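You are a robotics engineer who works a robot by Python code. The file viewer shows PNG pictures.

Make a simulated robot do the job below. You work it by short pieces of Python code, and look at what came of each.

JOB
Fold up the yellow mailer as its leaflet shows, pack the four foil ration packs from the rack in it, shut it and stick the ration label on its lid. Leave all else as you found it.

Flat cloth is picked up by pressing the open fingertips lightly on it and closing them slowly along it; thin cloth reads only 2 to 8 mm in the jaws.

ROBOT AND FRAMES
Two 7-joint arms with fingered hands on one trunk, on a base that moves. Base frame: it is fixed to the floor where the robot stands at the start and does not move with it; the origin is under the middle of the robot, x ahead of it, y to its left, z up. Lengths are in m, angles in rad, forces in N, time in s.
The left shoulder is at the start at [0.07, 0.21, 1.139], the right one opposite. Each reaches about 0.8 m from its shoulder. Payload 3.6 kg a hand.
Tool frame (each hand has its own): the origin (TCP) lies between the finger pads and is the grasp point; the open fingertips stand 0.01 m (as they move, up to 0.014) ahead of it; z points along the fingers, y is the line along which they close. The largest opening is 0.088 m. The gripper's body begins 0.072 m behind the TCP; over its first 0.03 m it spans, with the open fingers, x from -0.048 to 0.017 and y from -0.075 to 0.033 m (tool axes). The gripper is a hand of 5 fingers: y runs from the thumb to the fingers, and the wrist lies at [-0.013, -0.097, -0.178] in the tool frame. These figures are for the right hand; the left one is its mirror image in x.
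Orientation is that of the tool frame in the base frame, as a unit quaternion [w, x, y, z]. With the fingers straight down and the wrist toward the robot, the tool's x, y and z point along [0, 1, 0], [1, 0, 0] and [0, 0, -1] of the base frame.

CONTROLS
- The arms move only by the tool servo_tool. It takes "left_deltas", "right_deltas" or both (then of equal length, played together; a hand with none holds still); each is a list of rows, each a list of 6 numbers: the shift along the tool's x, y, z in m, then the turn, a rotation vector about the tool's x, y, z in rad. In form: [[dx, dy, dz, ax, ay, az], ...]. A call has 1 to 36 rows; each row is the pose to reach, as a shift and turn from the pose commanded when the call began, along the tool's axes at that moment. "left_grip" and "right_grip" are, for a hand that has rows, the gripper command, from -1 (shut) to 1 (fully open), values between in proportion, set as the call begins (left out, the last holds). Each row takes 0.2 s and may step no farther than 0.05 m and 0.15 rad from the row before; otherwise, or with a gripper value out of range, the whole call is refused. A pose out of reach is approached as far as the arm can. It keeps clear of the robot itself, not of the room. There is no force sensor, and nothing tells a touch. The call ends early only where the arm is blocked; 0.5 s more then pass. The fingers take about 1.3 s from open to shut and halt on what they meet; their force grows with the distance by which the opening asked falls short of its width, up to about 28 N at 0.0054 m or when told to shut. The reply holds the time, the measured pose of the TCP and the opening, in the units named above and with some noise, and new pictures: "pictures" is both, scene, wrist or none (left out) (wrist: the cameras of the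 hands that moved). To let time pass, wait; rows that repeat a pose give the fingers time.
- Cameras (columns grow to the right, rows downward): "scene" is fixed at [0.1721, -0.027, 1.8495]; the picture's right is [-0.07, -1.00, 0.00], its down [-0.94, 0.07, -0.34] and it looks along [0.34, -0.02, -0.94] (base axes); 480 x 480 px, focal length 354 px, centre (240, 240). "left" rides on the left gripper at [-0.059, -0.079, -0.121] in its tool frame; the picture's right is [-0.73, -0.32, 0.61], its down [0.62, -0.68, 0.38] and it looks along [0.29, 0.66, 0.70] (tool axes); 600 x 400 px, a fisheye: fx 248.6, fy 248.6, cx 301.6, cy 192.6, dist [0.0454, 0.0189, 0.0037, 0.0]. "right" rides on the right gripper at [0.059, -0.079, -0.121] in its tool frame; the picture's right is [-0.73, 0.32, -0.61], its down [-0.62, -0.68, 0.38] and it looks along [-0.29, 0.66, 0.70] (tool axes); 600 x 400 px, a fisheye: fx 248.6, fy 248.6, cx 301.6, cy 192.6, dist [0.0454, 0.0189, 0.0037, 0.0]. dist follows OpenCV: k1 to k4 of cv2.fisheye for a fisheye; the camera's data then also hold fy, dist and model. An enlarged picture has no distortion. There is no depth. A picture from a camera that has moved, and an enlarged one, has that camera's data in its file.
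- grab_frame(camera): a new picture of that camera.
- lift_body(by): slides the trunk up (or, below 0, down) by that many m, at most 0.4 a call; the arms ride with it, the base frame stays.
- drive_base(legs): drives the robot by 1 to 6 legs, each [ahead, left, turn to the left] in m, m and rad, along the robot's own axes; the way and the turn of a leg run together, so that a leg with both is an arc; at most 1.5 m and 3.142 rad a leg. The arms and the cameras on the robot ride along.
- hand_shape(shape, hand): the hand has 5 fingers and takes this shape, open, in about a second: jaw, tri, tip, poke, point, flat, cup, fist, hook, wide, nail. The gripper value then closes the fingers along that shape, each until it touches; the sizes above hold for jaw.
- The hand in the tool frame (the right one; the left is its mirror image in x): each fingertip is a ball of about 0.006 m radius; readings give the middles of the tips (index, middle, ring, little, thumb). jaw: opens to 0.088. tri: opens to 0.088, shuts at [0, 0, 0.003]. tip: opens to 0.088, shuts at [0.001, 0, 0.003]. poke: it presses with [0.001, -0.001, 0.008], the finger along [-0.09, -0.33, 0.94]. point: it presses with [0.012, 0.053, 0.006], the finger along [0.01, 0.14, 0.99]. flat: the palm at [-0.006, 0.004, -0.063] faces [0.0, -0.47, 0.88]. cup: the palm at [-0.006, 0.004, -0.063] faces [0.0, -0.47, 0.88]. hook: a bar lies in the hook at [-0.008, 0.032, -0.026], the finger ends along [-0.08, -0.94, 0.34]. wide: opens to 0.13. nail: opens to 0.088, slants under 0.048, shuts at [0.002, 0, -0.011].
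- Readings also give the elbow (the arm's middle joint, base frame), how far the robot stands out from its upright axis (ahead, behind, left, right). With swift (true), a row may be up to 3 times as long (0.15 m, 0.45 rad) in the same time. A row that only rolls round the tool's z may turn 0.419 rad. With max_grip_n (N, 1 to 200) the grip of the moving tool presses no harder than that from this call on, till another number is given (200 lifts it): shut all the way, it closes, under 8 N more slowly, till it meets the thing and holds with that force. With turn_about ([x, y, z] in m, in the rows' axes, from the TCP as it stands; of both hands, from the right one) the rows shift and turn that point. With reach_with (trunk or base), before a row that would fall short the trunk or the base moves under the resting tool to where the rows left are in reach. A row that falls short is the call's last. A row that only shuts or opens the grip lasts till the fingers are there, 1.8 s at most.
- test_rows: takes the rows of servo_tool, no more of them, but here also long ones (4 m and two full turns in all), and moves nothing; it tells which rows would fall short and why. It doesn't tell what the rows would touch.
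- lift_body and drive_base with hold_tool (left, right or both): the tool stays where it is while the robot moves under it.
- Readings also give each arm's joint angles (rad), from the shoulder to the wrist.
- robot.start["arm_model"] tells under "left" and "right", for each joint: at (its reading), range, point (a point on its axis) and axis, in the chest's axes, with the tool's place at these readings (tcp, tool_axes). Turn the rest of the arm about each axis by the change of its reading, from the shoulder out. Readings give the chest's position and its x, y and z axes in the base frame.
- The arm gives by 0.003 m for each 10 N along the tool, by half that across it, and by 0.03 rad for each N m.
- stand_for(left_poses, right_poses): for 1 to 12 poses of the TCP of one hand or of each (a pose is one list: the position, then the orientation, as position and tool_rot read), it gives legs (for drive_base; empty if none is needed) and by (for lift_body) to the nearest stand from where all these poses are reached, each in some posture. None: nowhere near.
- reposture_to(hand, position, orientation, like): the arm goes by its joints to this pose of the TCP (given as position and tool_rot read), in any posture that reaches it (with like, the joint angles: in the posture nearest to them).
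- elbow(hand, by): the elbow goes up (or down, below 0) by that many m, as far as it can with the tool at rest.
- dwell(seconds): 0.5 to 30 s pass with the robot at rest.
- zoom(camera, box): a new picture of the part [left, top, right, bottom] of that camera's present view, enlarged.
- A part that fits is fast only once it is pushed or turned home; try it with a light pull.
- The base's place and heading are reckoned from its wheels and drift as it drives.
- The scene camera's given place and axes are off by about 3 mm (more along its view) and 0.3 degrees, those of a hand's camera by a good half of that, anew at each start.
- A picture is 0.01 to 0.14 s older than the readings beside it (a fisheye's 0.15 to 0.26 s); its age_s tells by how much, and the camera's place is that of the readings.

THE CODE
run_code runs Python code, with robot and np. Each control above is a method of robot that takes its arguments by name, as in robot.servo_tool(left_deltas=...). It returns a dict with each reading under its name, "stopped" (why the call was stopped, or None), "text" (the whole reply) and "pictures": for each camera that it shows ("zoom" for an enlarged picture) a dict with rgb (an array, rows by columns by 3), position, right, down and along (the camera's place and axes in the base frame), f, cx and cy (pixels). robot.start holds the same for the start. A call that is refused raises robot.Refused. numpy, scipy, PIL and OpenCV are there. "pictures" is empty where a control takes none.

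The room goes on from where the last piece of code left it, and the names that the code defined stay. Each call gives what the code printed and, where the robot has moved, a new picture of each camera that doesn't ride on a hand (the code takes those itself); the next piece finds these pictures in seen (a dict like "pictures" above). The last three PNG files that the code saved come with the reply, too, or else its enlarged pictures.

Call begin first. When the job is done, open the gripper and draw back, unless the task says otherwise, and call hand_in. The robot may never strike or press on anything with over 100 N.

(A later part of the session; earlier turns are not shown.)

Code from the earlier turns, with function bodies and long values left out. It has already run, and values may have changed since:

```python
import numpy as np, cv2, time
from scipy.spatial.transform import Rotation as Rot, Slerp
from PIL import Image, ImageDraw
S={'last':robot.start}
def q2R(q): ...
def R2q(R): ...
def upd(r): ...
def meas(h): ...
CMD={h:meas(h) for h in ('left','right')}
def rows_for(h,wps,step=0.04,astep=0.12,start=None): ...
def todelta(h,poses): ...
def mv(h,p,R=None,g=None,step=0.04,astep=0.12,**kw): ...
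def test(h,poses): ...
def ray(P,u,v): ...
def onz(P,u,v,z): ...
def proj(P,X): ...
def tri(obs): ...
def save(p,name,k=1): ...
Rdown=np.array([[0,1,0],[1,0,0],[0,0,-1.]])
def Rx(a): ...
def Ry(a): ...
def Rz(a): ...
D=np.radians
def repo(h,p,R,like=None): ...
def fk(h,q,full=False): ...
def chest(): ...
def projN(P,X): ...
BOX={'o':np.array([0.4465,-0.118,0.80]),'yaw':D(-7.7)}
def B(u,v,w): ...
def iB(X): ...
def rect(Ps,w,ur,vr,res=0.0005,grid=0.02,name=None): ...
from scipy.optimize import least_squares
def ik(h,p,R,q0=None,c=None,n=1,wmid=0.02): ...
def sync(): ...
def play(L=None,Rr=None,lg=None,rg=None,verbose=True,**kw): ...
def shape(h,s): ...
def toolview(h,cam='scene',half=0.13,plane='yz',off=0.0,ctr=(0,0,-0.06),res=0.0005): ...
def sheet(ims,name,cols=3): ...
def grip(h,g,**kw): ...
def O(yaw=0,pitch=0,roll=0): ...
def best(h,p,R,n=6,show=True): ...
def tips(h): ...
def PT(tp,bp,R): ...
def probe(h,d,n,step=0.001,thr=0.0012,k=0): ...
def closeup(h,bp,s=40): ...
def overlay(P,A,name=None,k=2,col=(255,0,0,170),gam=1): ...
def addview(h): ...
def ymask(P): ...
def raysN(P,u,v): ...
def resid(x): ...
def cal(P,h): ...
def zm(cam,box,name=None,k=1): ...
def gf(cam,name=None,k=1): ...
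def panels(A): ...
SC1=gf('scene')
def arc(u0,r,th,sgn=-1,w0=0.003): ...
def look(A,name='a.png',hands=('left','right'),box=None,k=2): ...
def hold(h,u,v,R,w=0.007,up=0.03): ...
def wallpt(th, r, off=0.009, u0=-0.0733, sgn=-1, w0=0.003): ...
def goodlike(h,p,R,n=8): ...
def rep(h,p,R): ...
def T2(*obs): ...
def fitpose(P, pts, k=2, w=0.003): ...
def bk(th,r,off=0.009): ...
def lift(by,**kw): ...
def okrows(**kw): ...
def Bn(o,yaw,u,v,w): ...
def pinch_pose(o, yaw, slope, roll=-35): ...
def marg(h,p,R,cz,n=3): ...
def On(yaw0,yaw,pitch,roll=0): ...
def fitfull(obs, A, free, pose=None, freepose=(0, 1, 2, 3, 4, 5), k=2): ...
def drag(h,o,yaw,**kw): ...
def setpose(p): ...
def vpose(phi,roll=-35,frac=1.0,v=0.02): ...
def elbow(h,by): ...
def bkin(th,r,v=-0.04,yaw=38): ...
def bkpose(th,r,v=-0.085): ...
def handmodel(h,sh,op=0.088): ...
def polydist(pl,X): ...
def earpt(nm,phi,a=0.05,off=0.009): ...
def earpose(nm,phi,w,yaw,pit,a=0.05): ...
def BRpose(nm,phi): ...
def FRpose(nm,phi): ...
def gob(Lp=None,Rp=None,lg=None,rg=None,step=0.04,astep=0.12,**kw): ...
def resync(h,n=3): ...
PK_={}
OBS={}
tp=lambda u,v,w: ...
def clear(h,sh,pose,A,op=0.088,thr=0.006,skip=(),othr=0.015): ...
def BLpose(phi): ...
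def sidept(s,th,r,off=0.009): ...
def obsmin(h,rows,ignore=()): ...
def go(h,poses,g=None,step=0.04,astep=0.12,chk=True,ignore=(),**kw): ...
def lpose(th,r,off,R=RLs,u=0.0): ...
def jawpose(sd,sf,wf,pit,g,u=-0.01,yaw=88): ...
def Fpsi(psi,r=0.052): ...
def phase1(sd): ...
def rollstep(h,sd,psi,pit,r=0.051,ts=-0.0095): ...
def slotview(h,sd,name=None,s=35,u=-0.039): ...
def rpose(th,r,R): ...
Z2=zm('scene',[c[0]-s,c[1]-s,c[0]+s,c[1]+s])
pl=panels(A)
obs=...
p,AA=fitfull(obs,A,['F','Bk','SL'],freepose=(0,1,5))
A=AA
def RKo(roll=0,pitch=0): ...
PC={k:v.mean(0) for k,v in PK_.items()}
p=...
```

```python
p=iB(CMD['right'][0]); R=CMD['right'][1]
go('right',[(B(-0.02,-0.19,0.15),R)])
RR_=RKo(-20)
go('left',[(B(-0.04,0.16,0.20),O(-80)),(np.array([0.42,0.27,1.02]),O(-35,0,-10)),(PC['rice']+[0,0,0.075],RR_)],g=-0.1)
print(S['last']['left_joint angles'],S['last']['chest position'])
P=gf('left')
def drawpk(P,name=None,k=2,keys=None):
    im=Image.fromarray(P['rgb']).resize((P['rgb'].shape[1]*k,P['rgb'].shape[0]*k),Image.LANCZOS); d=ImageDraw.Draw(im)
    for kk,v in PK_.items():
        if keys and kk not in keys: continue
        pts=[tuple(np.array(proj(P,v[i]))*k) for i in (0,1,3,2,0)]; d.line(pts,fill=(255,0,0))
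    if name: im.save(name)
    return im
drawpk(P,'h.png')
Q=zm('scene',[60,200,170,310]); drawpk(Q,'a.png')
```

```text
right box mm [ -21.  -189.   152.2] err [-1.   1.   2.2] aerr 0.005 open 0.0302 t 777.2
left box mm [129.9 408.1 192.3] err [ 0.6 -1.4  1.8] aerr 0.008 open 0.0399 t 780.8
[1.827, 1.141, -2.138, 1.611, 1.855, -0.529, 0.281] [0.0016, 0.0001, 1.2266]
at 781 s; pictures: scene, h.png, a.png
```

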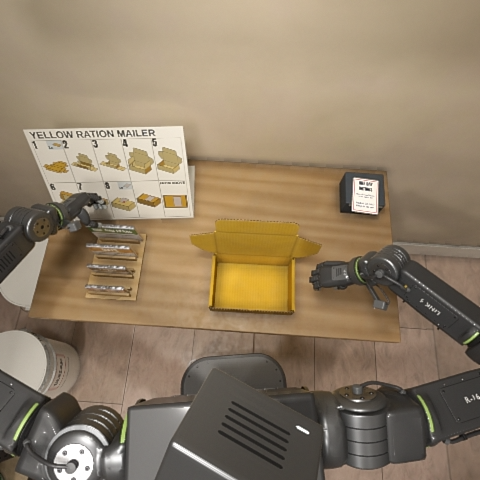

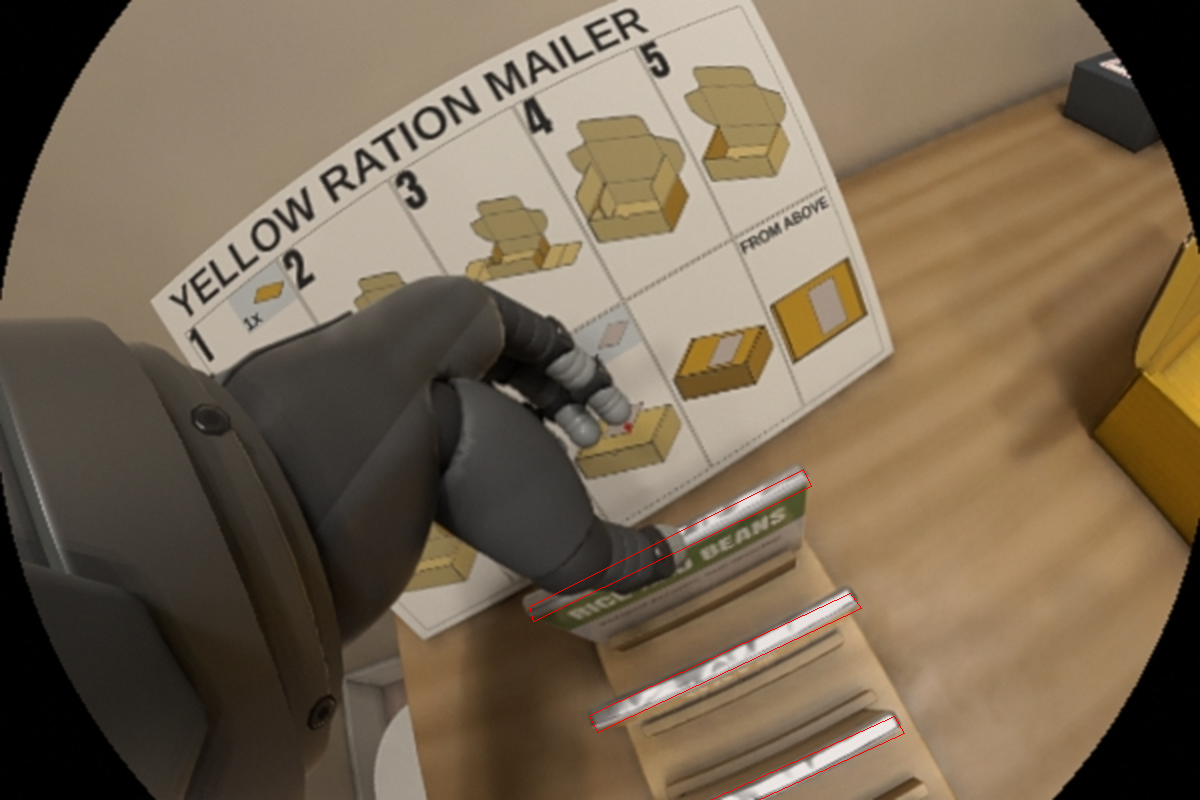

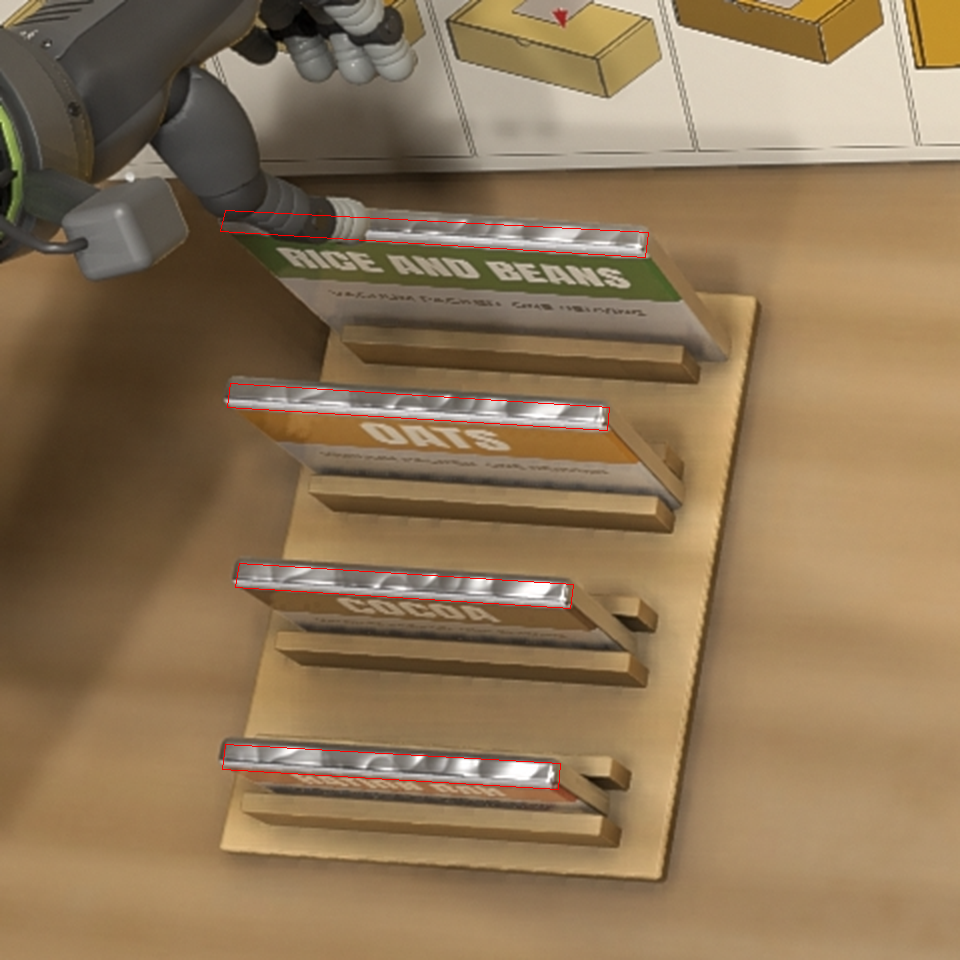

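```python
LF=zm('left',[320,110,450,240]); Image.fromarray(LF['rgb']).save('l.png')
g0=PC['rice']+np.array([0.001,0,-0.018])
print(clear('left','jaw',(g0,RR_),A,op=0.04))
go('left',[(g0+[0,0,0.03],RR_)],ignore=('rice',))
go('left',[(g0,RR_)],step=0.01,ignore=('rice',))
r=grip('left',-1,max_grip_n=14)
print(np.round(np.array(r['left_fingertips']),4))
P=gf('left'); drawpk(P,'h.png')
```

```text
**thb1/rice:14
left box mm [131.  409.3 127.7] err [ 0.8 -0.4  0.2] aerr 0.008 open 0.0399 t 782.5
left box mm [129.8 409.   98.1] err [-0.5 -0.6  0.6] aerr 0.008 open 0.0399 t 783.7
left box mm [129.7 409.3  98.3] err [-0.6 -0.3  0.8] aerr 0.008 open 0.0009 t 786.0
[[-0.0058  0.0035  0.0041]
 [ 0.0083  0.0048  0.0018]
 [ 0.0231  0.0041  0.0013]
 [ 0.0359  0.0027 -0.0107]
 [ 0.0003 -0.0143  0.0032]]
at 786 s; pictures: scene, l.png, h.png
```

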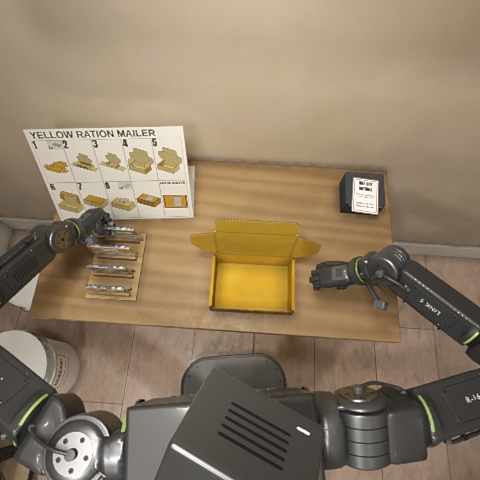

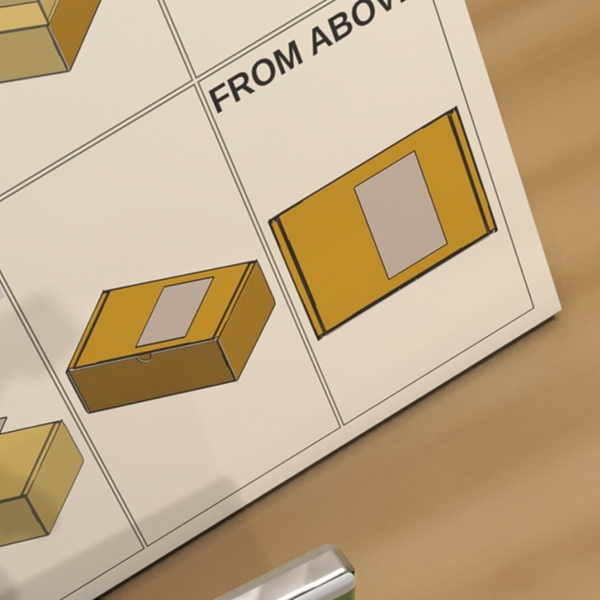

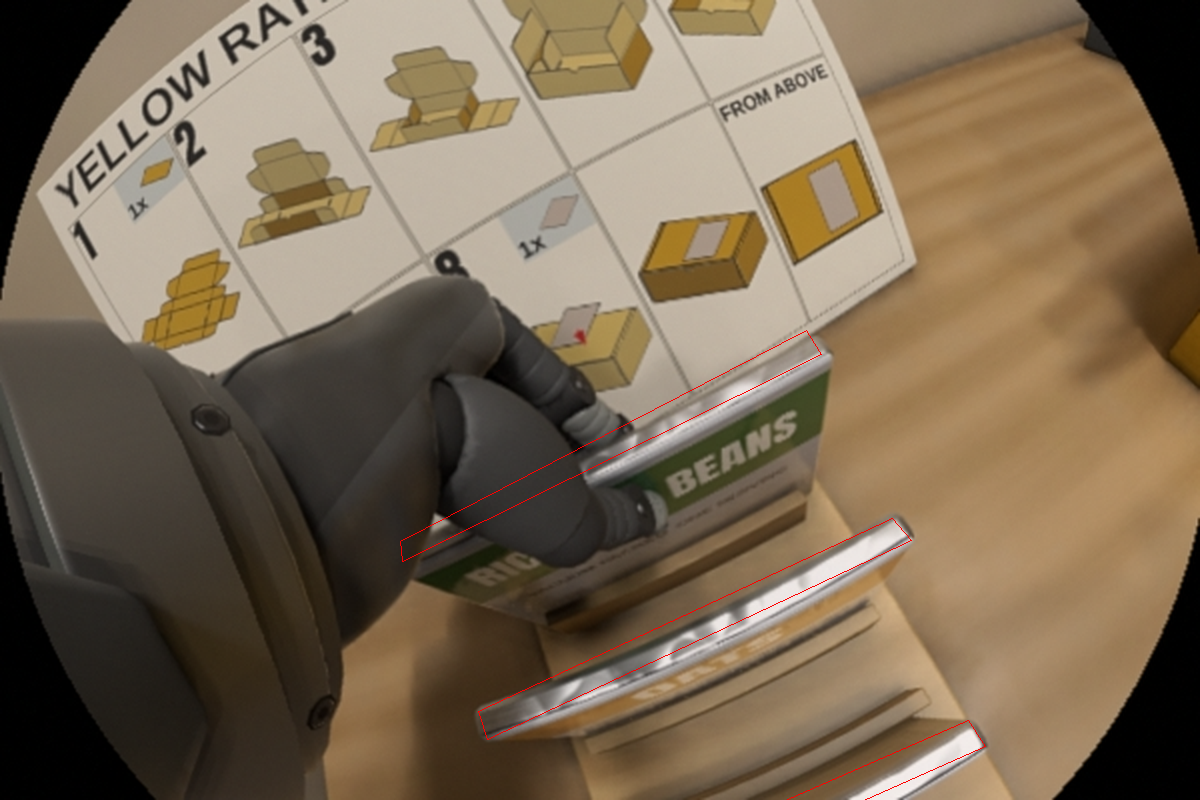

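```python
dy=RR_[:,1]
g1=g0+dy*0.004
go('left',[(g1,RR_)],ignore=('rice',))
go('left',[(g1+[0,0,0.03],RR_)],step=0.006,ignore=('rice',))
del OBS['rice']
Q=zm('scene',[60,200,170,310]); drawpk(Q,'a.png')
go('left',[(g1+[0,0,0.115],RR_)],step=0.02)
print(np.round(np.array(S['last']['left_fingertips']),4))
P=gf('left'); drawpk(P,'h.png')
```

```text
left box mm [135.4 408.7  97.6] err [ 1.2 -0.9  0.1] aerr 0.008 open 0.0002 t 786.7
left box mm [134.  409.8 125.9] err [-0.3  0.2 -1.6] aerr 0.007 open 0.0034 t 788.4
left box mm [134.7 409.4 212.9] err [ 0.5 -0.1  0.4] aerr 0.007 open 0.0034 t 790.0
[[-0.0031  0.0071  0.0041]
 [ 0.0086  0.0062  0.0026]
 [ 0.0229  0.0028  0.0001]
 [ 0.0351  0.0038 -0.0108]
 [-0.0002 -0.0114  0.0022]]
at 790 s; pictures: scene, a.png, h.png
```

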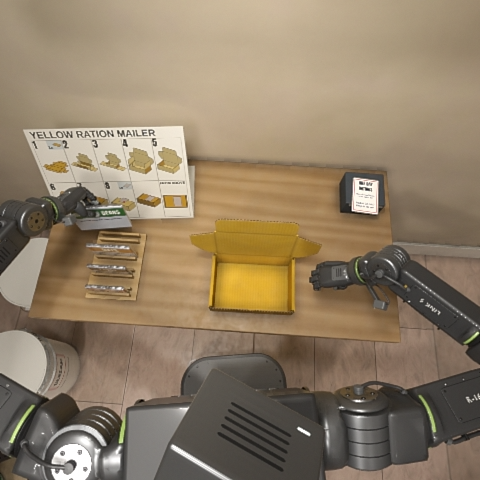

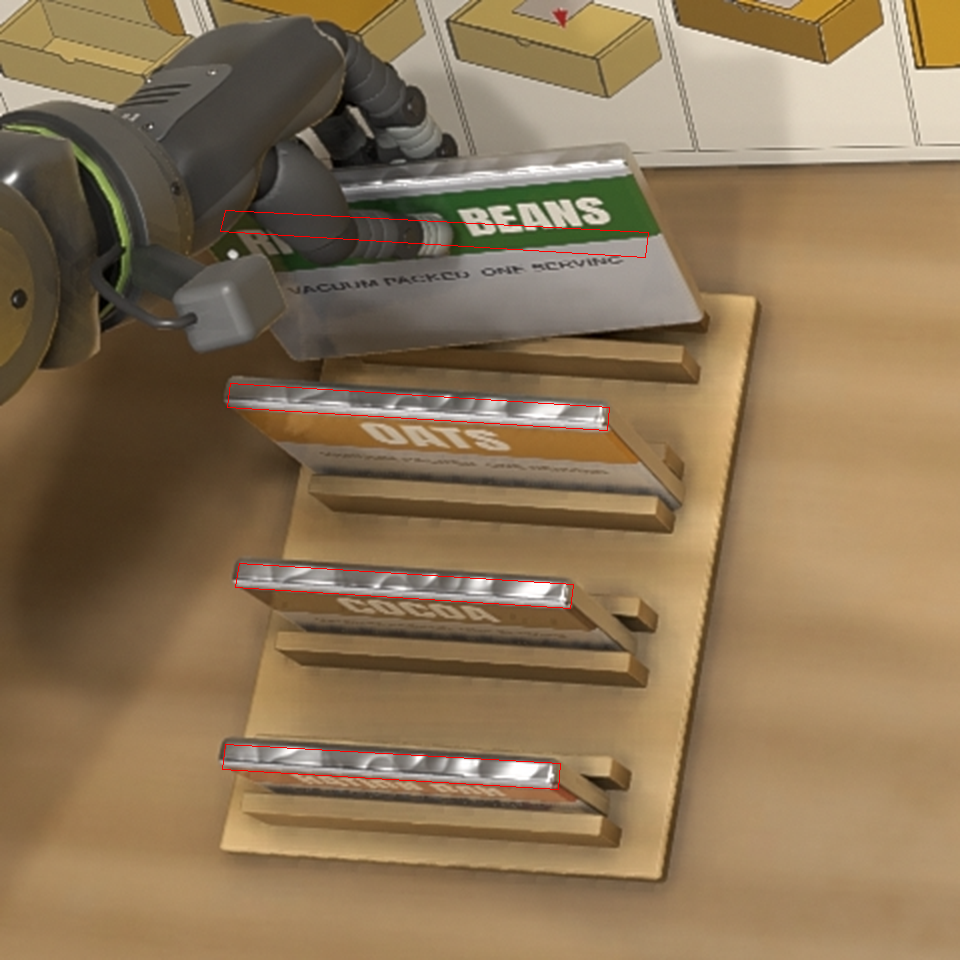

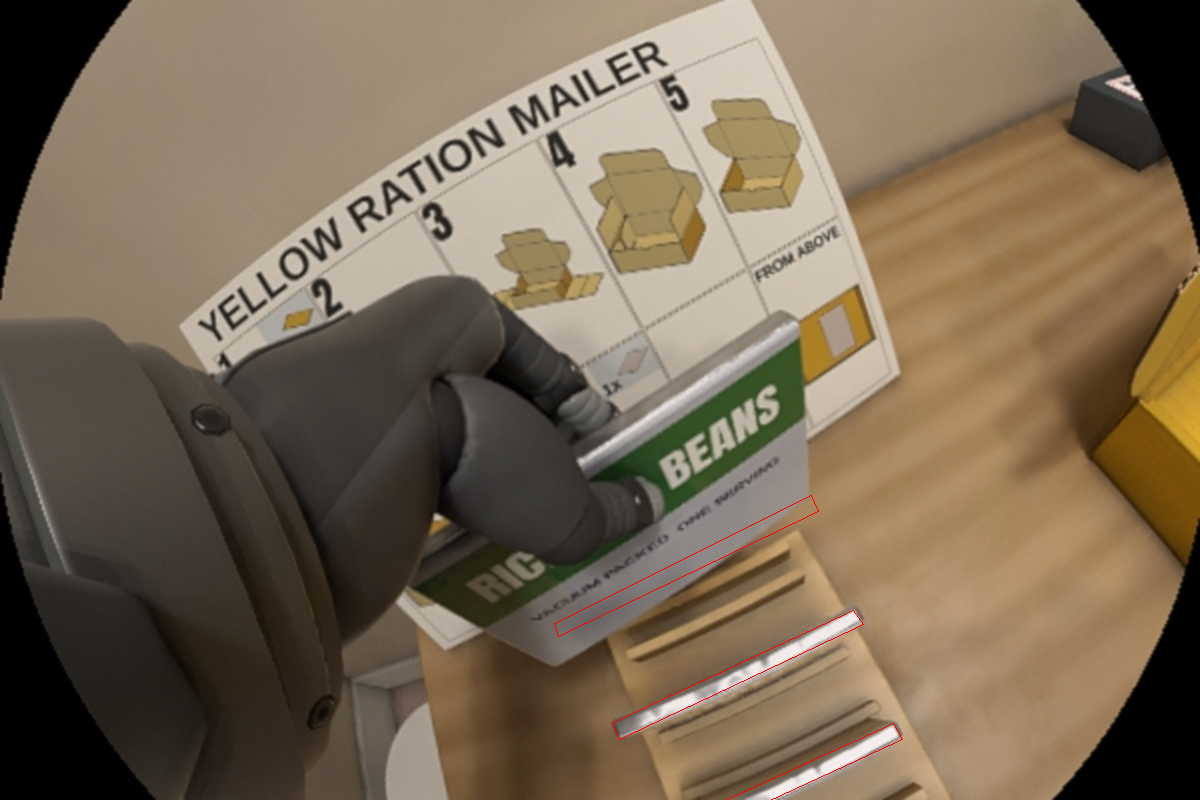

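```python
go('left',[(np.array([0.56,0.308,1.035]),RR_),(np.array([0.41,0.26,1.035]),RR_),(B(-0.01,0.10,0.215),O(-3,-10,-20)),(B(-0.01,0.0,0.20),O(-6,-15,-20))],step=0.03)
print(S['last']['left_joint angles'],np.round(np.array(S['last']['left_fingertips']),4))
def three(name='h.png'):
    c=proj(SC1,B(0.0,0,0.08)); s=60
    S['Z']=zm('scene',[c[0]-s,c[1]-s,c[0]+s,c[1]+s]); S['left']=gf('left'); S['right']=gf('right')
    overlay(S['Z'],A,'a.png',k=2); overlay(S['left'],A,'l.png',k=2); overlay(S['right'],A,'r.png',k=2)
three()
```

```text
NOT RUN: ['left hand would fall short: row 12, 13, 14, 15 (row 12: joint 4 at its end (1 is at the shoulder); short by 0.01 m and 0.017 rad; another posture of the arm reaches the last pose; with reach_with the robot looks for a place from which the rows are in reach)']
Traceback (most recent call last):
  File "code114", line 1, in <module>
    go('left',[(np.array([0.56,0.308,1.035]),RR_),(np.array([0.41,0.26,1.035]),RR_),(B(-0.01,0.10,0.215),O(-3,-10,-20)),(B(-0.01,0.0,0.20),O(-6,-15,-20))],step=0.03)
    ~~^^^^^^^^^^^^^^^^^^^^^^^^^^^^^^^^^^^^^^^^^^^^^^^^^^^^^^^^^^^^^^^^^^^^^^^^^^^^^^^^^^^^^^^^^^^^^^^^^^^^^^^^^^^^^^^^^^^^^^^^^^^^^^^^^^^^^^^^^^^^^^^^^^^^^^^^^^^^^^^
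  File "code77", line 18, in go
    if chk and not okrows(**{h:rows}): raise RuntimeError('unreachable')
                                       ^^^^^^^^^^^^^^^^^^^^^^^^^^^^^^^^^
RuntimeError: unreachable
at 790 s; pictures: scene
```

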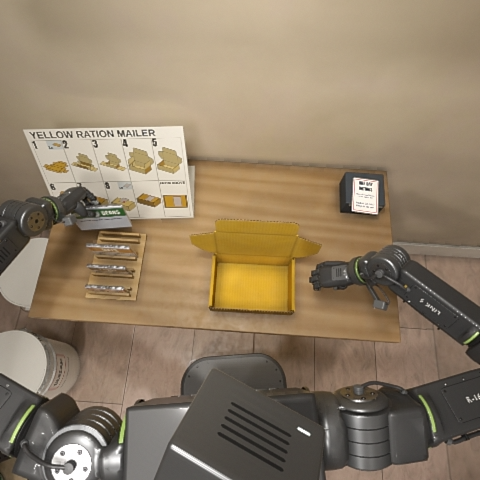

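```python
go('left',[(np.array([0.53,0.308,1.035]),RR_)],step=0.03)
lift(0.09,hold_tool='both'); print(S['last']['chest position'])
go('left',[(np.array([0.43,0.24,1.035]),RR_),(B(-0.0,0.10,0.21),O(-3,-5,-20)),(B(-0.0,0.0,0.19),O(-6,-10,-20))],step=0.03)
print(S['last']['left_joint angles'],np.round(np.array(S['last']['left_fingertips']),4))
def three(name='h.png'):
    c=proj(SC1,B(0.0,0,0.08)); s=60
    S['Z']=zm('scene',[c[0]-s,c[1]-s,c[0]+s,c[1]+s]); S['left']=gf('left'); S['right']=gf('right')
    overlay(S['Z'],A,'a.png',k=2); overlay(S['left'],A,'l.png',k=2); overlay(S['right'],A,'r.png',k=2)
three()
```

```text
left box mm [ 88.5 403.8 235.1] err [-1.3 -0.4  0.1] aerr 0.007 open 0.0035 t 791.7
[0.0035, 0.0004, 1.3192] None [array([-0.9,  0.2,  0.4]), array([-0. ,  0.6,  0.4])]
[0.0035, 0.0004, 1.3192]
left box mm [ -1.5  -0.6 191.4] err [-1.5 -0.6  1.4] aerr 0.005 open 0.0027 t 797.7
[1.175, 0.377, -1.871, 2.128, 0.12, -1.234, 1.951] [[-0.0033  0.0063  0.0035]
 [ 0.0101  0.0049  0.0033]
 [ 0.0231  0.0039 -0.0002]
 [ 0.0341  0.0049 -0.0112]
 [ 0.0021 -0.0127  0.0025]]
at 798 s; pictures: scene, a.png, l.png, r.png
```

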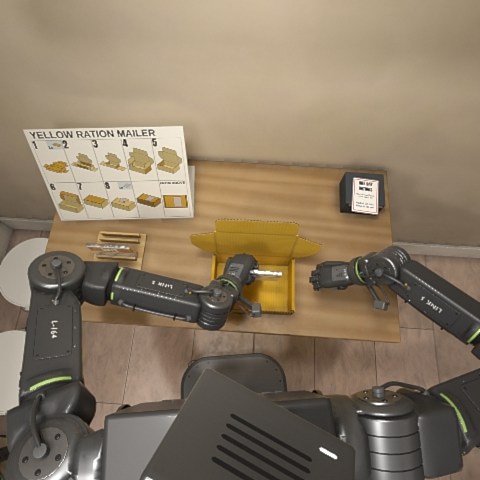

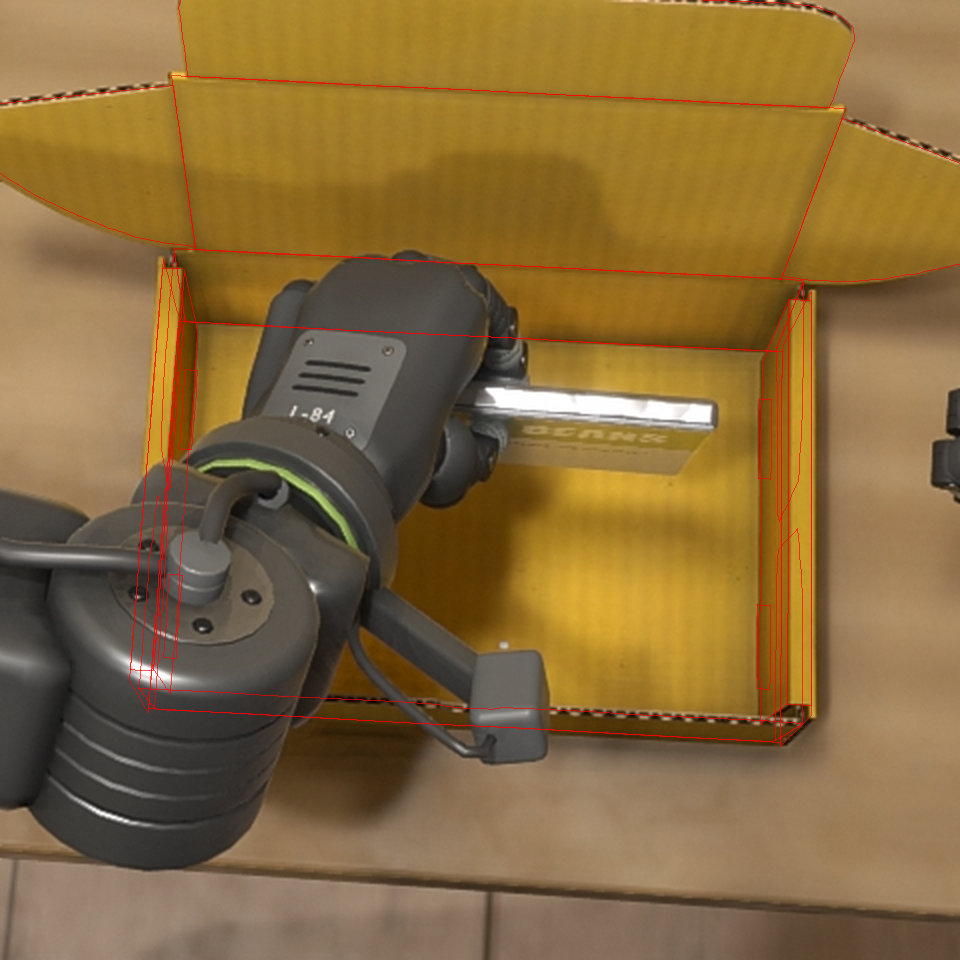

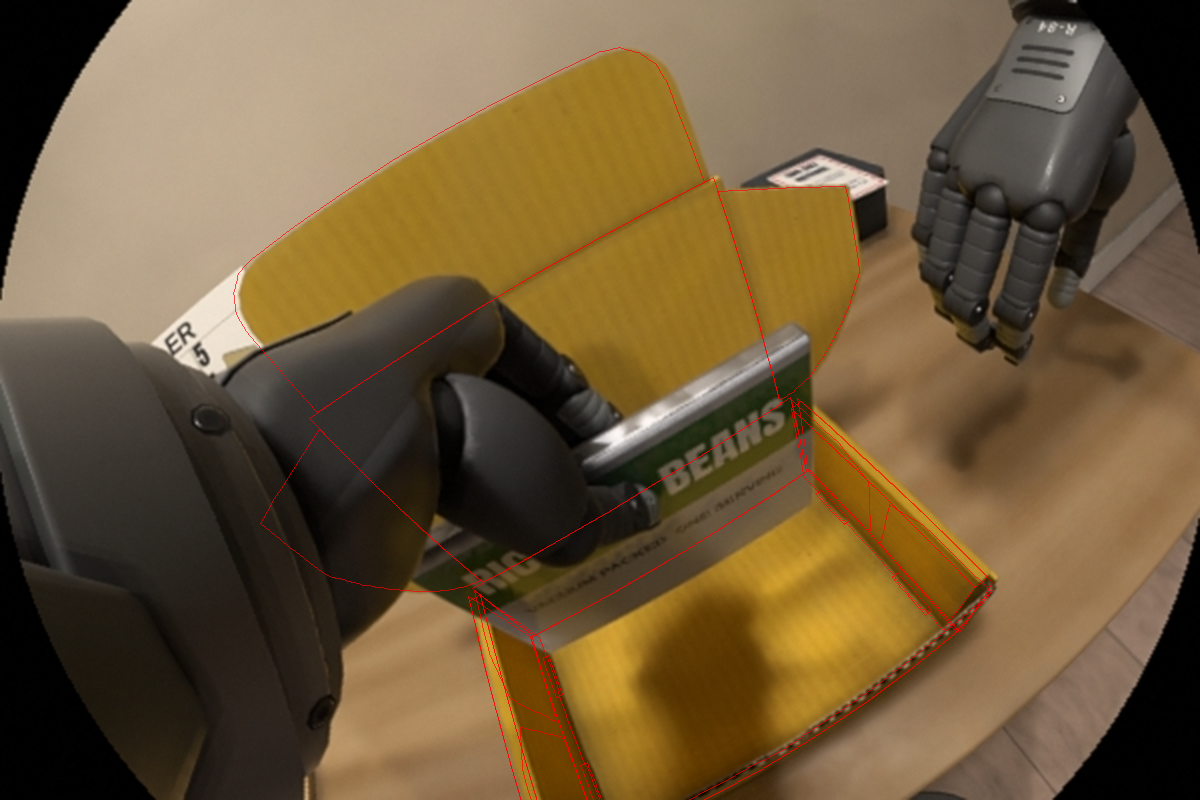

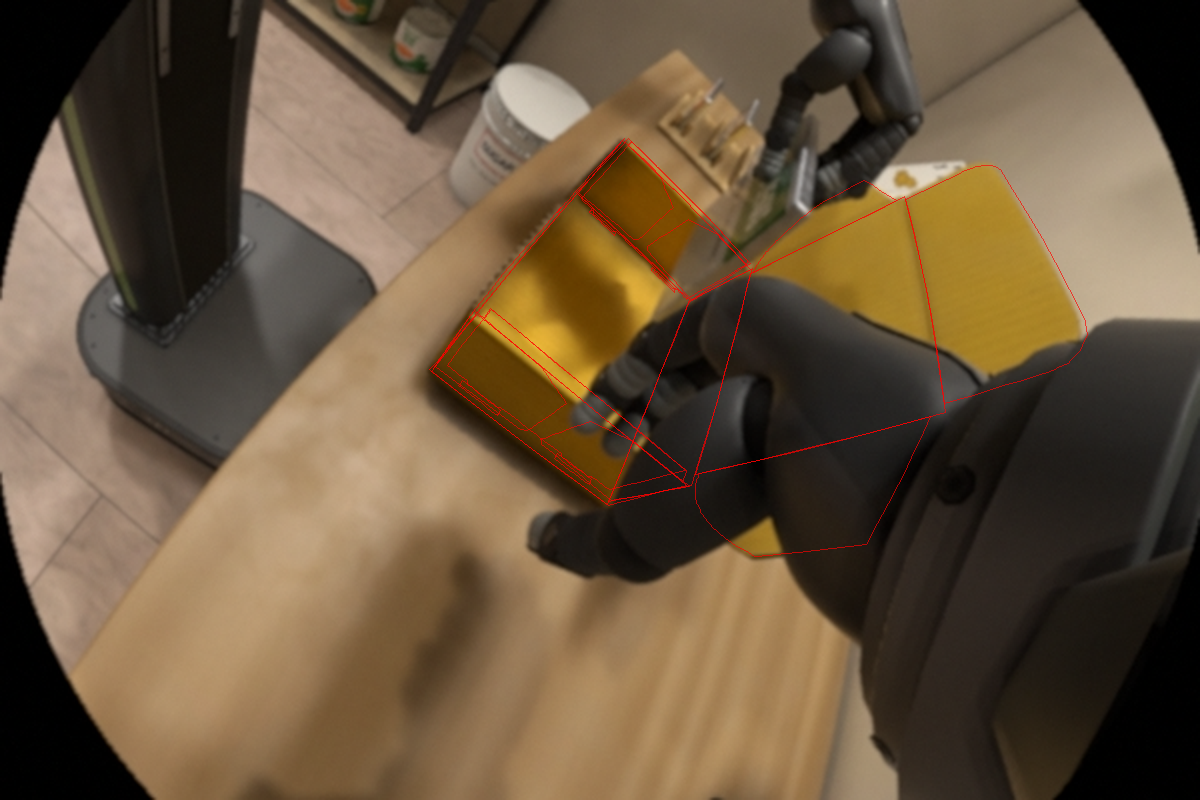

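```python
DIM={'rice':(0.138,0.108),'oats':(0.123,0.092),'cocoa':(0.108,0.077),'bar':(0.108,0.057)}
def pc(nm,key,H=None):
    L,H0=DIM[nm]; H=H or H0
    return np.array([0.004 if key[2]=='b' else -0.004, L/2 if key[1]=='L' else -L/2, 0 if key[0]=='T' else -H])
def fitpk(nm,obs,T0,freeH=False,k=2):
    def un(x): return T0[0]+x[:3], Rot.from_rotvec(x[3:6]).as_matrix()@T0[1], DIM[nm][1]+(x[6] if freeH else 0)
    def f(x):
        p,R,H=un(x); out=[]
        for P,key,c,r in obs: out+=list(proj(P,p+R@pc(nm,key,H))-np.array([c,r])/k)
        return np.r_[out,x[:3]*30,x[3:6]*2,x[6]*50]
    s=least_squares(f,np.zeros(7),loss='soft_l1'); p,R,H=un(s.x)
    print('top',np.round(iB(p)*1000,1),'rot(box) xyz',np.round(Rot.from_matrix(Rz(BOX['yaw']).T@R).as_euler('xyz',degrees=True),1),'H',round(H,4),'res',np.round(np.linalg.norm(s.fun[:2*len(obs)].reshape(-1,2),axis=1),1))
    return p,R
def drawT(P,nm,T,im,k=2):
    d=ImageDraw.Draw(im)
    for f in 'fb':
        ks=['TL','TR','BR','BL','TL']
        for a,b in zip(ks,ks[1:]):
            pa,pb=pc(nm,a+f),pc(nm,b+f)
            d.line([tuple(np.array(proj(P,T[0]+T[1]@(pa+(pb-pa)*s)))*k) for s in np.linspace(0,1,8)],fill=(0,255,255))
    return im
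ph,Rh=meas('left')
T0=(ph+[0,0,0.018],Rz(BOX['yaw']))
obs=[(S['Z'],'TRf',717,425),(S['Z'],'TRb',714,402),(S['Z'],'BRf',680,475),(S['left'],'TRf',810,338),(S['left'],'TRb',793,322),(S['left'],'BRf',814,503),(S['left'],'BLf',551,655),(S['right'],'TRf',797,207),(S['right'],'TRb',810,208)]
T=fitpk('rice',obs,T0,freeH=True)
INH=(Rh.T@(T[0]-ph),Rh.T@T[1]); print(np.round(INH[0]*1000,1),np.round(INH[1],3))
sheet([drawT(S[h],'rice',T,overlay(S[h],A,k=2)) for h in ('left','right')],'h.png',2)
```

```text
top [ -5.6   1.  210.3] rot(box) xyz [-0.3 -6.  -1.3] H 0.1085 res [3.  3.6 2.7 2.2 2.4 1.2 0.3 1.6 5.5]
[ -5.6  -0.9 -18.6] [[ 0.098  0.933 -0.347]
 [ 0.995 -0.079  0.068]
 [ 0.036 -0.352 -0.935]]
at 798 s; pictures: none, as the robot has not moved
```

```python
def pkpose(nm,up,wp,lean,v=0.0,dw=0.0):
    R=Rz(BOX['yaw'])@Ry(D(-lean)); piv=B(up,v,wp+dw)
    return piv-R@np.array([-0.004,0,-DIM[nm][1]]),R
def handfor(T,INH):
    Rh=T[1]@INH[1].T; return T[0]-Rh@INH[0],Rh
def pkdist(nm,T,pose,op):
    N,X=handmodel('left','jaw',op); W=(X[:,:3]@pose[1].T+pose[0]-T[0])@T[1]; L,H=DIM[nm]
    q=np.abs(W-[0,0,-H/2])-[0.004,L/2,H/2]; d=np.linalg.norm(np.maximum(q,0),axis=1)+np.minimum(q.max(1),0)-X[:,3]
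    th=np.array([n.startswith('thb') for n in N]); return d[th].min(),d[~th].min()
def restlean(nm,up,wp,pose,op,l0):
    for l in np.arange(l0,90.1,0.5):
        a,b=pkdist(nm,pkpose(nm,up,wp,l),pose,op)
        if a<0: return l,b
    return 90,b
def laypath(nm,up,wp,l0,INH,lend=68,op=0.05,pend=-10,roll=-14,n=6):
    H=DIM[nm][1]; p0,R0=handfor(pkpose(nm,up,wp,l0),INH); R1=O(0,pend,roll); out=[]
    sl=Slerp([0,1],Rot.from_matrix([R0,R1])); th=np.array([0,-(0.007+0.042*op/0.088),0.002])
    for s in np.linspace(0,1,n+1)[1:]:
        l=l0+(lend-l0)*s; R=sl(s).as_matrix(); T=pkpose(nm,up,wp,l)
        tp=T[0]+T[1]@np.array([-0.004-0.007,0,-(0.016-0.012*s)])
        out.append((tp-R@th,R))
    return (p0,R0),out
from scipy.spatial.transform import Slerp
up,wp=0.062,0.003
h0,path=laypath('rice',up,wp,35,INH)
print(np.round(iB(h0[0])*1000),clear('left','jaw',h0,A,op=0.008,thr=0.012))
l=20
for ps in path:
    l,b=restlean('rice',up,wp,ps,0.05,l-8); print(np.round(iB(ps[0])*1000),l,round(b*1000),clear('left','jaw',ps,A,op=0.05,thr=0.012))
for dz in (0.005,0.01,0.015):
    ps=(path[-1][0]+Rz(BOX['yaw'])@[-dz,0,0],path[-1][1]); l,b=restlean('rice',up,wp,ps,0.05,l-8); print(np.round(iB(ps[0])*1000),l,round(b*1000),clear('left','jaw',ps,A,op=0.05,thr=0.012))
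print(okrows(left=rows_for('left',[handfor(pkpose('rice',up-0.01,wp,25,dw=0.04),INH),h0]+path,0.04,0.12)))
```

```text
[16. -1. 79.]  
[20. -1. 89.] 39.5 38  
[14. -1. 81.] 44.0 34  
[ 8. -1. 73.] 48.5 29  
[ 3. -0. 64.] 53.0 21  
[-2. -0. 54.] 57.5 12  
[-7.  0. 43.] 62.0 3  
[-12.   0.  43.] 67.0 5  
[-17.   0.  43.] 73.0 9  
[-22.   0.  43.] 90 25 thb0/F:8 thb1/F:8 
True
at 798 s; pictures: scene
```

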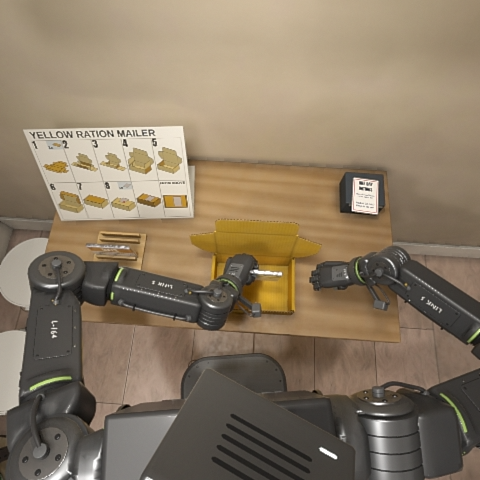

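```python
go('left',[handfor(pkpose('rice',up-0.015,wp,25,dw=0.05),INH),handfor(pkpose('rice',up-0.002,wp,35,dw=0.012),INH)],step=0.02)
go('left',[handfor(pkpose('rice',up,wp,35,dw=0.001),INH)],step=0.004)
def chk(nm=None,T=None):
    c=proj(SC1,B(0.0,0,0.05)); s=55
    S['Z']=zm('scene',[c[0]-s,c[1]-s,c[0]+s,c[1]+s]); S['left']=gf('left'); S['right']=gf('right')
    ims=[]
    for h in ('Z','left','right'):
        im=overlay(S[h],A,k=2)
        if nm: drawT(S[h],nm,T,im)
        ims.append(im)
    ims[0].save('a.png'); sheet([ims[1].crop((300,100,1100,800)),ims[2].crop((200,0,1000,700))],'h.png',2)
chk('rice',pkpose('rice',up,wp,35))
```

```text
left box mm [13.8 -2.8 92.9] err [-0.3 -1.5  1.7] aerr 0.005 open 0.0027 t 800.2
left box mm [16.3 -3.1 80.7] err [ 0.1 -1.7  0.5] aerr 0.004 open 0.0027 t 801.2
at 801 s; pictures: scene, a.png, h.png
```

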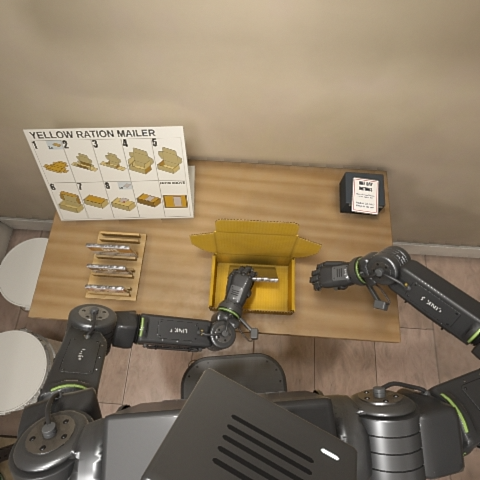

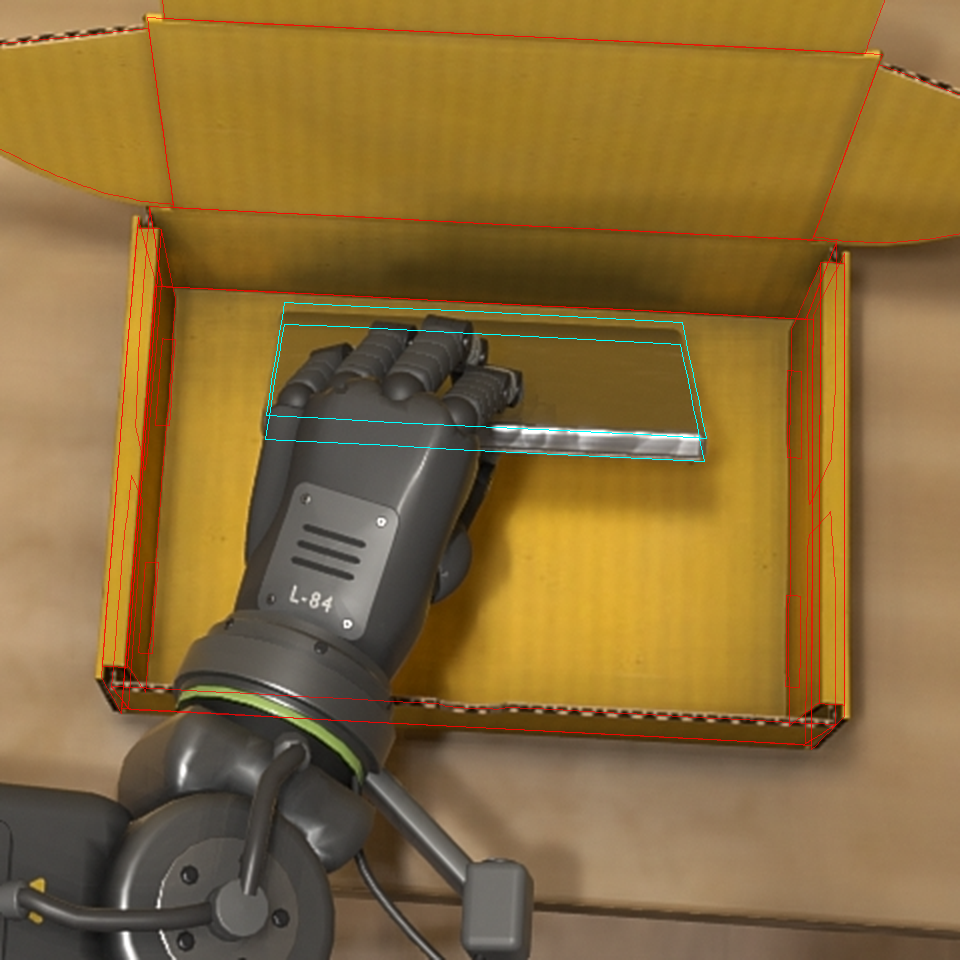

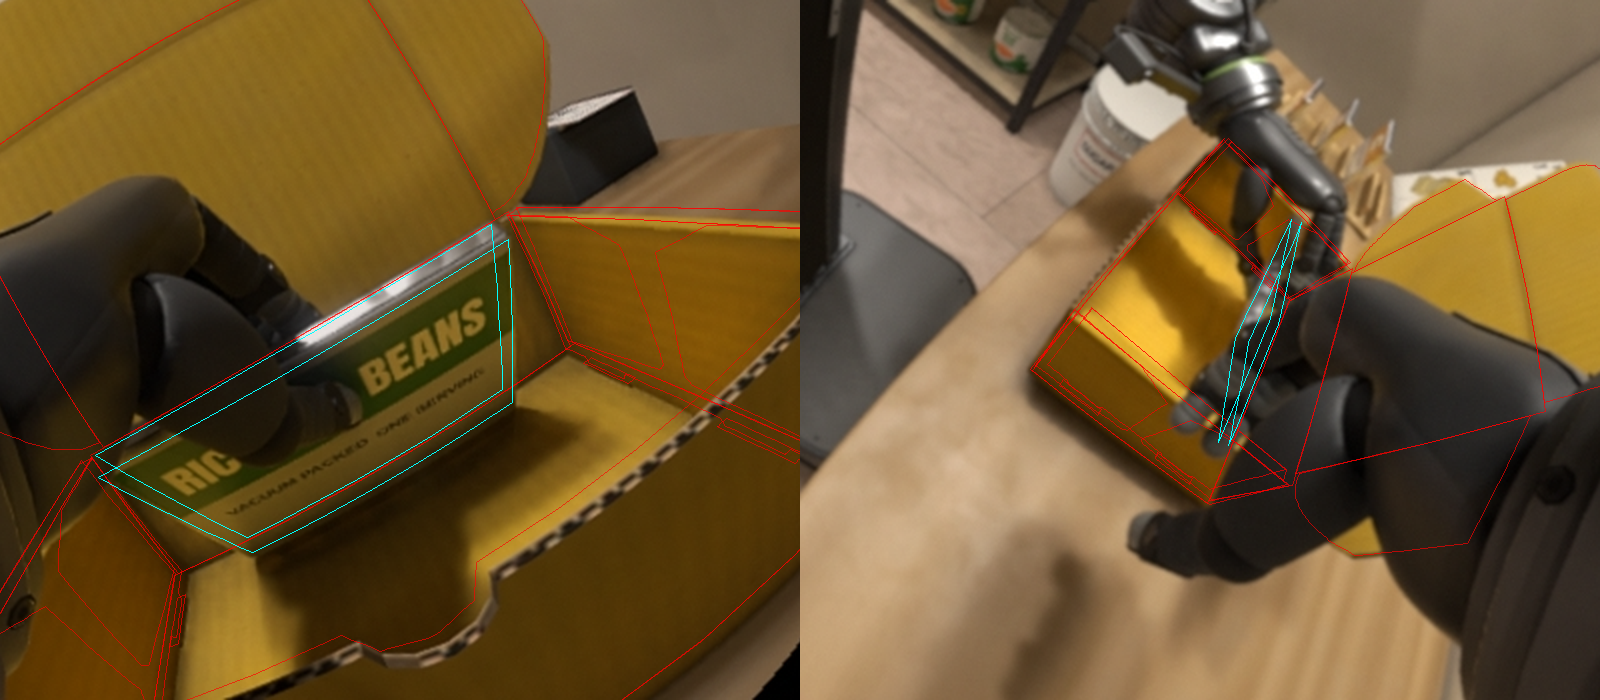

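```python
go('left',[handfor(pkpose('rice',up+0.002,wp,35,dw=-0.001),INH)],step=0.004)
grip('left',-0.6); 
go('left',path[:2],g=0.13,step=0.005)
go('left',path[2:],step=0.006,astep=0.04)
chk('rice',pkpose('rice',up,wp,62))
```

```text
left box mm [18.4 -0.8 79.3] err [0.3 0.5 1.1] aerr 0.005 open 0.0027 t 801.9
left box mm [18.3 -2.2 78.1] err [ 0.1 -0.8 -0.1] aerr 0.005 open 0.0188 t 803.5
left box mm [13.6 -1.8 82. ] err [-0.5 -0.6  0.6] aerr 0.004 open 0.0512 t 805.2
left box mm [-8.  -1.4 44.3] err [-1.  -1.9  1.6] aerr 0.005 open 0.0514 t 808.3
at 808 s; pictures: scene, a.png, h.png
```

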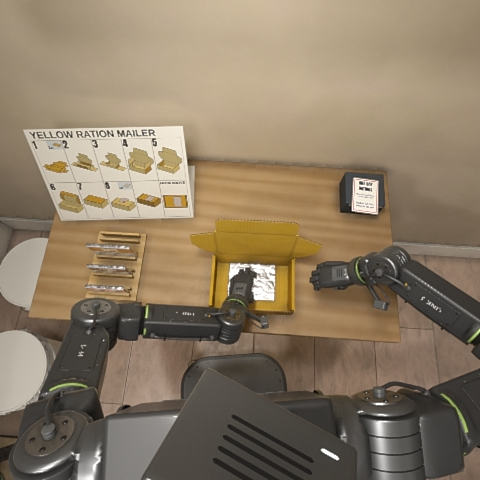

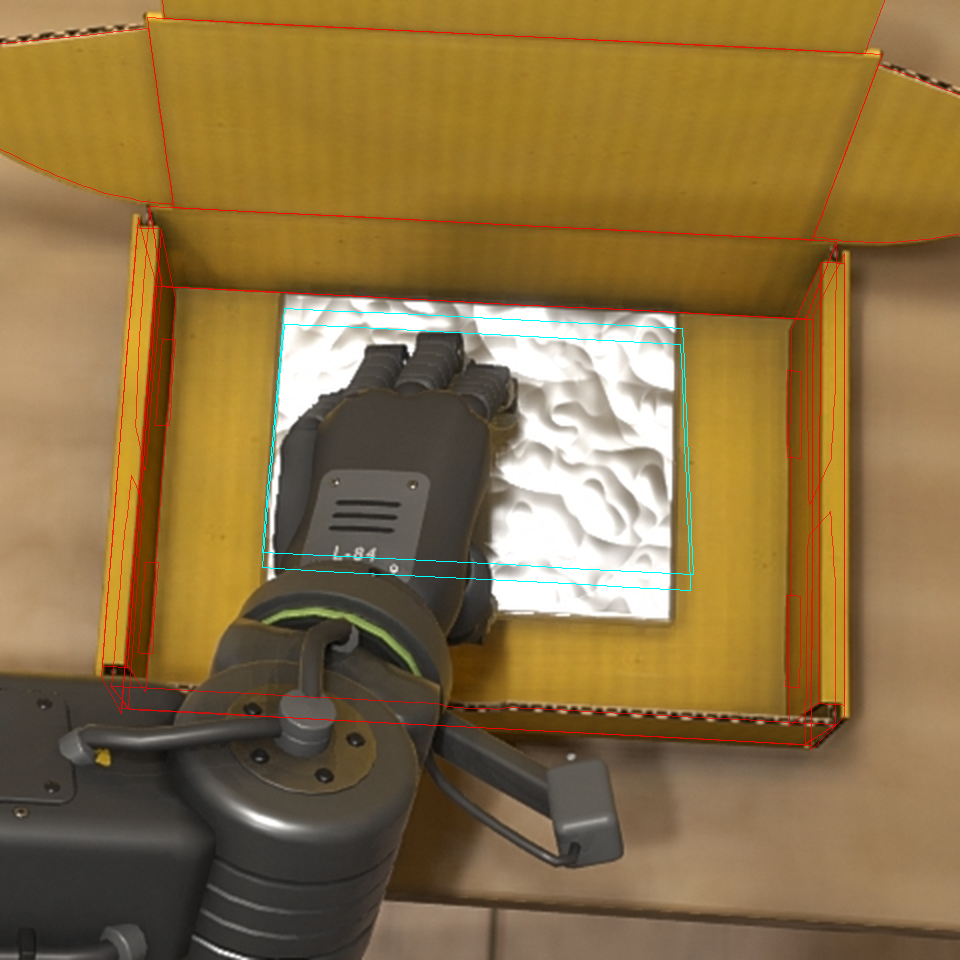

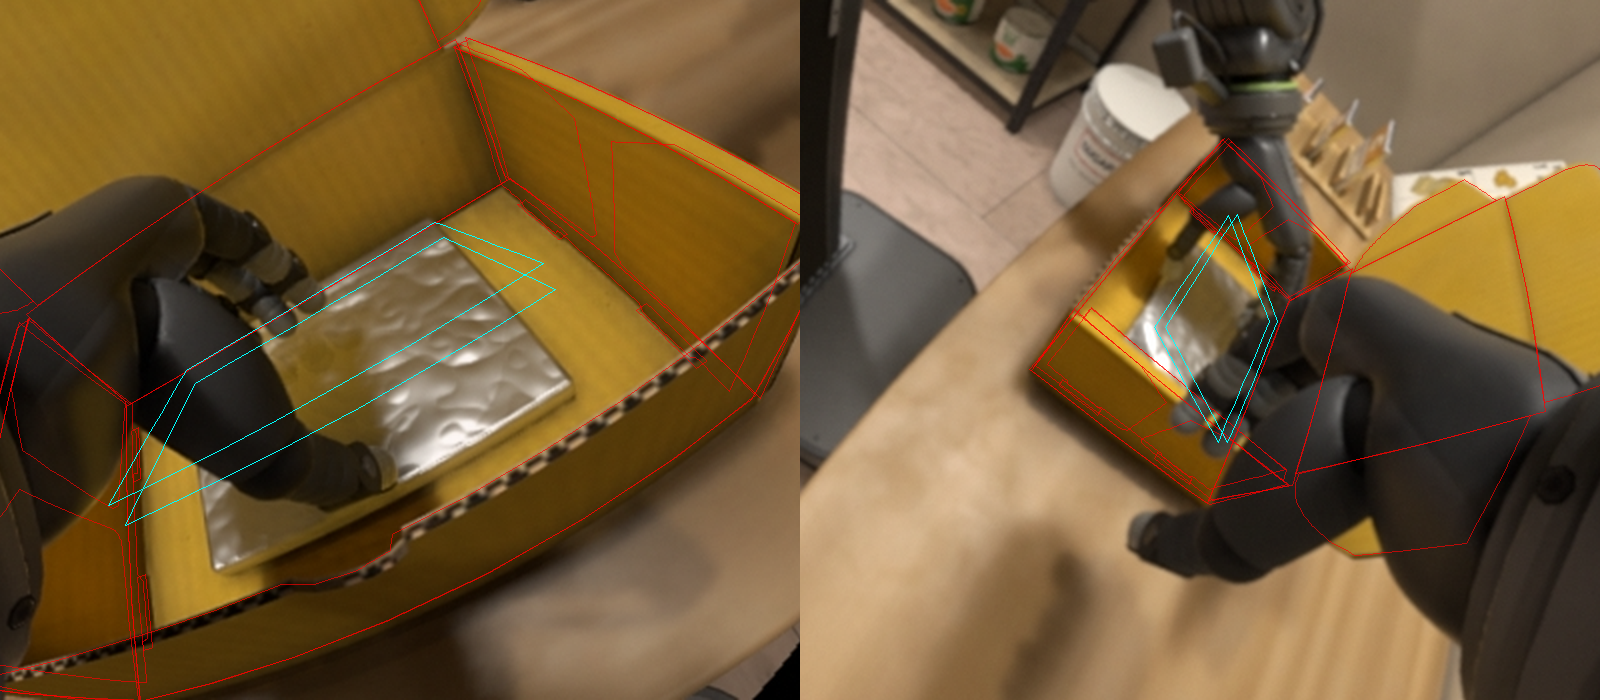

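```python
def pick(nm,depth=0.018,roll=-20):
    R=RKo(roll); g0=PC[nm]+np.array([0.001,0,-depth])+R[:,1]*0.003
    go('left',[(B(-0.005,0.0,0.12),O(0,-10,-18)),(B(0,0.08,0.17),O(0,-5,-20)),(np.array([0.43,0.22,0.98]),R),(PC[nm]+[0,0,0.06],R)],g=-0.15,step=0.04,verbose=False)
    print(clear('left','jaw',(g0,R),A,op=0.038))
    go('left',[(g0+[0,0,0.03],R)],ignore=(nm,),verbose=False)
    go('left',[(g0,R)],step=0.01,ignore=(nm,))
    r=grip('left',-1,max_grip_n=14)
    ft=np.array(r['left_fingertips']); yc=(ft[:2,1].mean()+ft[4,1])/2; print('centre y',round(yc*1000,1),'gap',round((ft[:2,1].mean()-ft[4,1])*1000,1))
    g1=g0+R[:,1]*(-0.003-yc)
    go('left',[(g1,R),(g1+[0,0,0.03],R)],step=0.006,ignore=(nm,))
    del OBS[nm]
    Q=zm('scene',[60,200,170,310]); drawpk(Q,'k.png')
    return g1,R
def carry(nm,g1,R):
    top=g1.copy(); top[2]=0.915+DIM[nm][1]-0.01
    wz=max(0.10+DIM[nm][1]-0.01,0.15)
    go('left',[(top,R),(np.array([0.43,0.22,top[2]]),R),(B(-0.0,0.10,wz+0.01),O(-3,-5,-20)),(B(-0.0,0.0,wz-0.01),O(-6,-10,-20))],step=0.03)
    ph,Rh=meas('left'); return (ph+Rh@INH[0],Rh@INH[1])
g1,R=pick('oats')
T=carry('oats',g1,R)
chk('oats',T)
```

```text
**thb1/oats:10
left box mm [ 79.1 409.7  82.8] err [ 0.1 -0.8  0.5] aerr 0.002 open 0.0373 t 815.7
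left box mm [ 78.8 409.5  82.3] err [-0.1 -1.  -0. ] aerr 0.005 open 0.0048 t 817.6
centre y -2.9 gap 17.8
left box mm [ 78.  409.5 112.4] err [-0.8 -1.   0.1] aerr 0.003 open 0.0035 t 819.5
left box mm [ -0.3  -1.1 173.8] err [-0.3 -1.1  1.8] aerr 0.004 open 0.0026 t 823.8
at 824 s; pictures: scene, k.png, a.png, h.png
```

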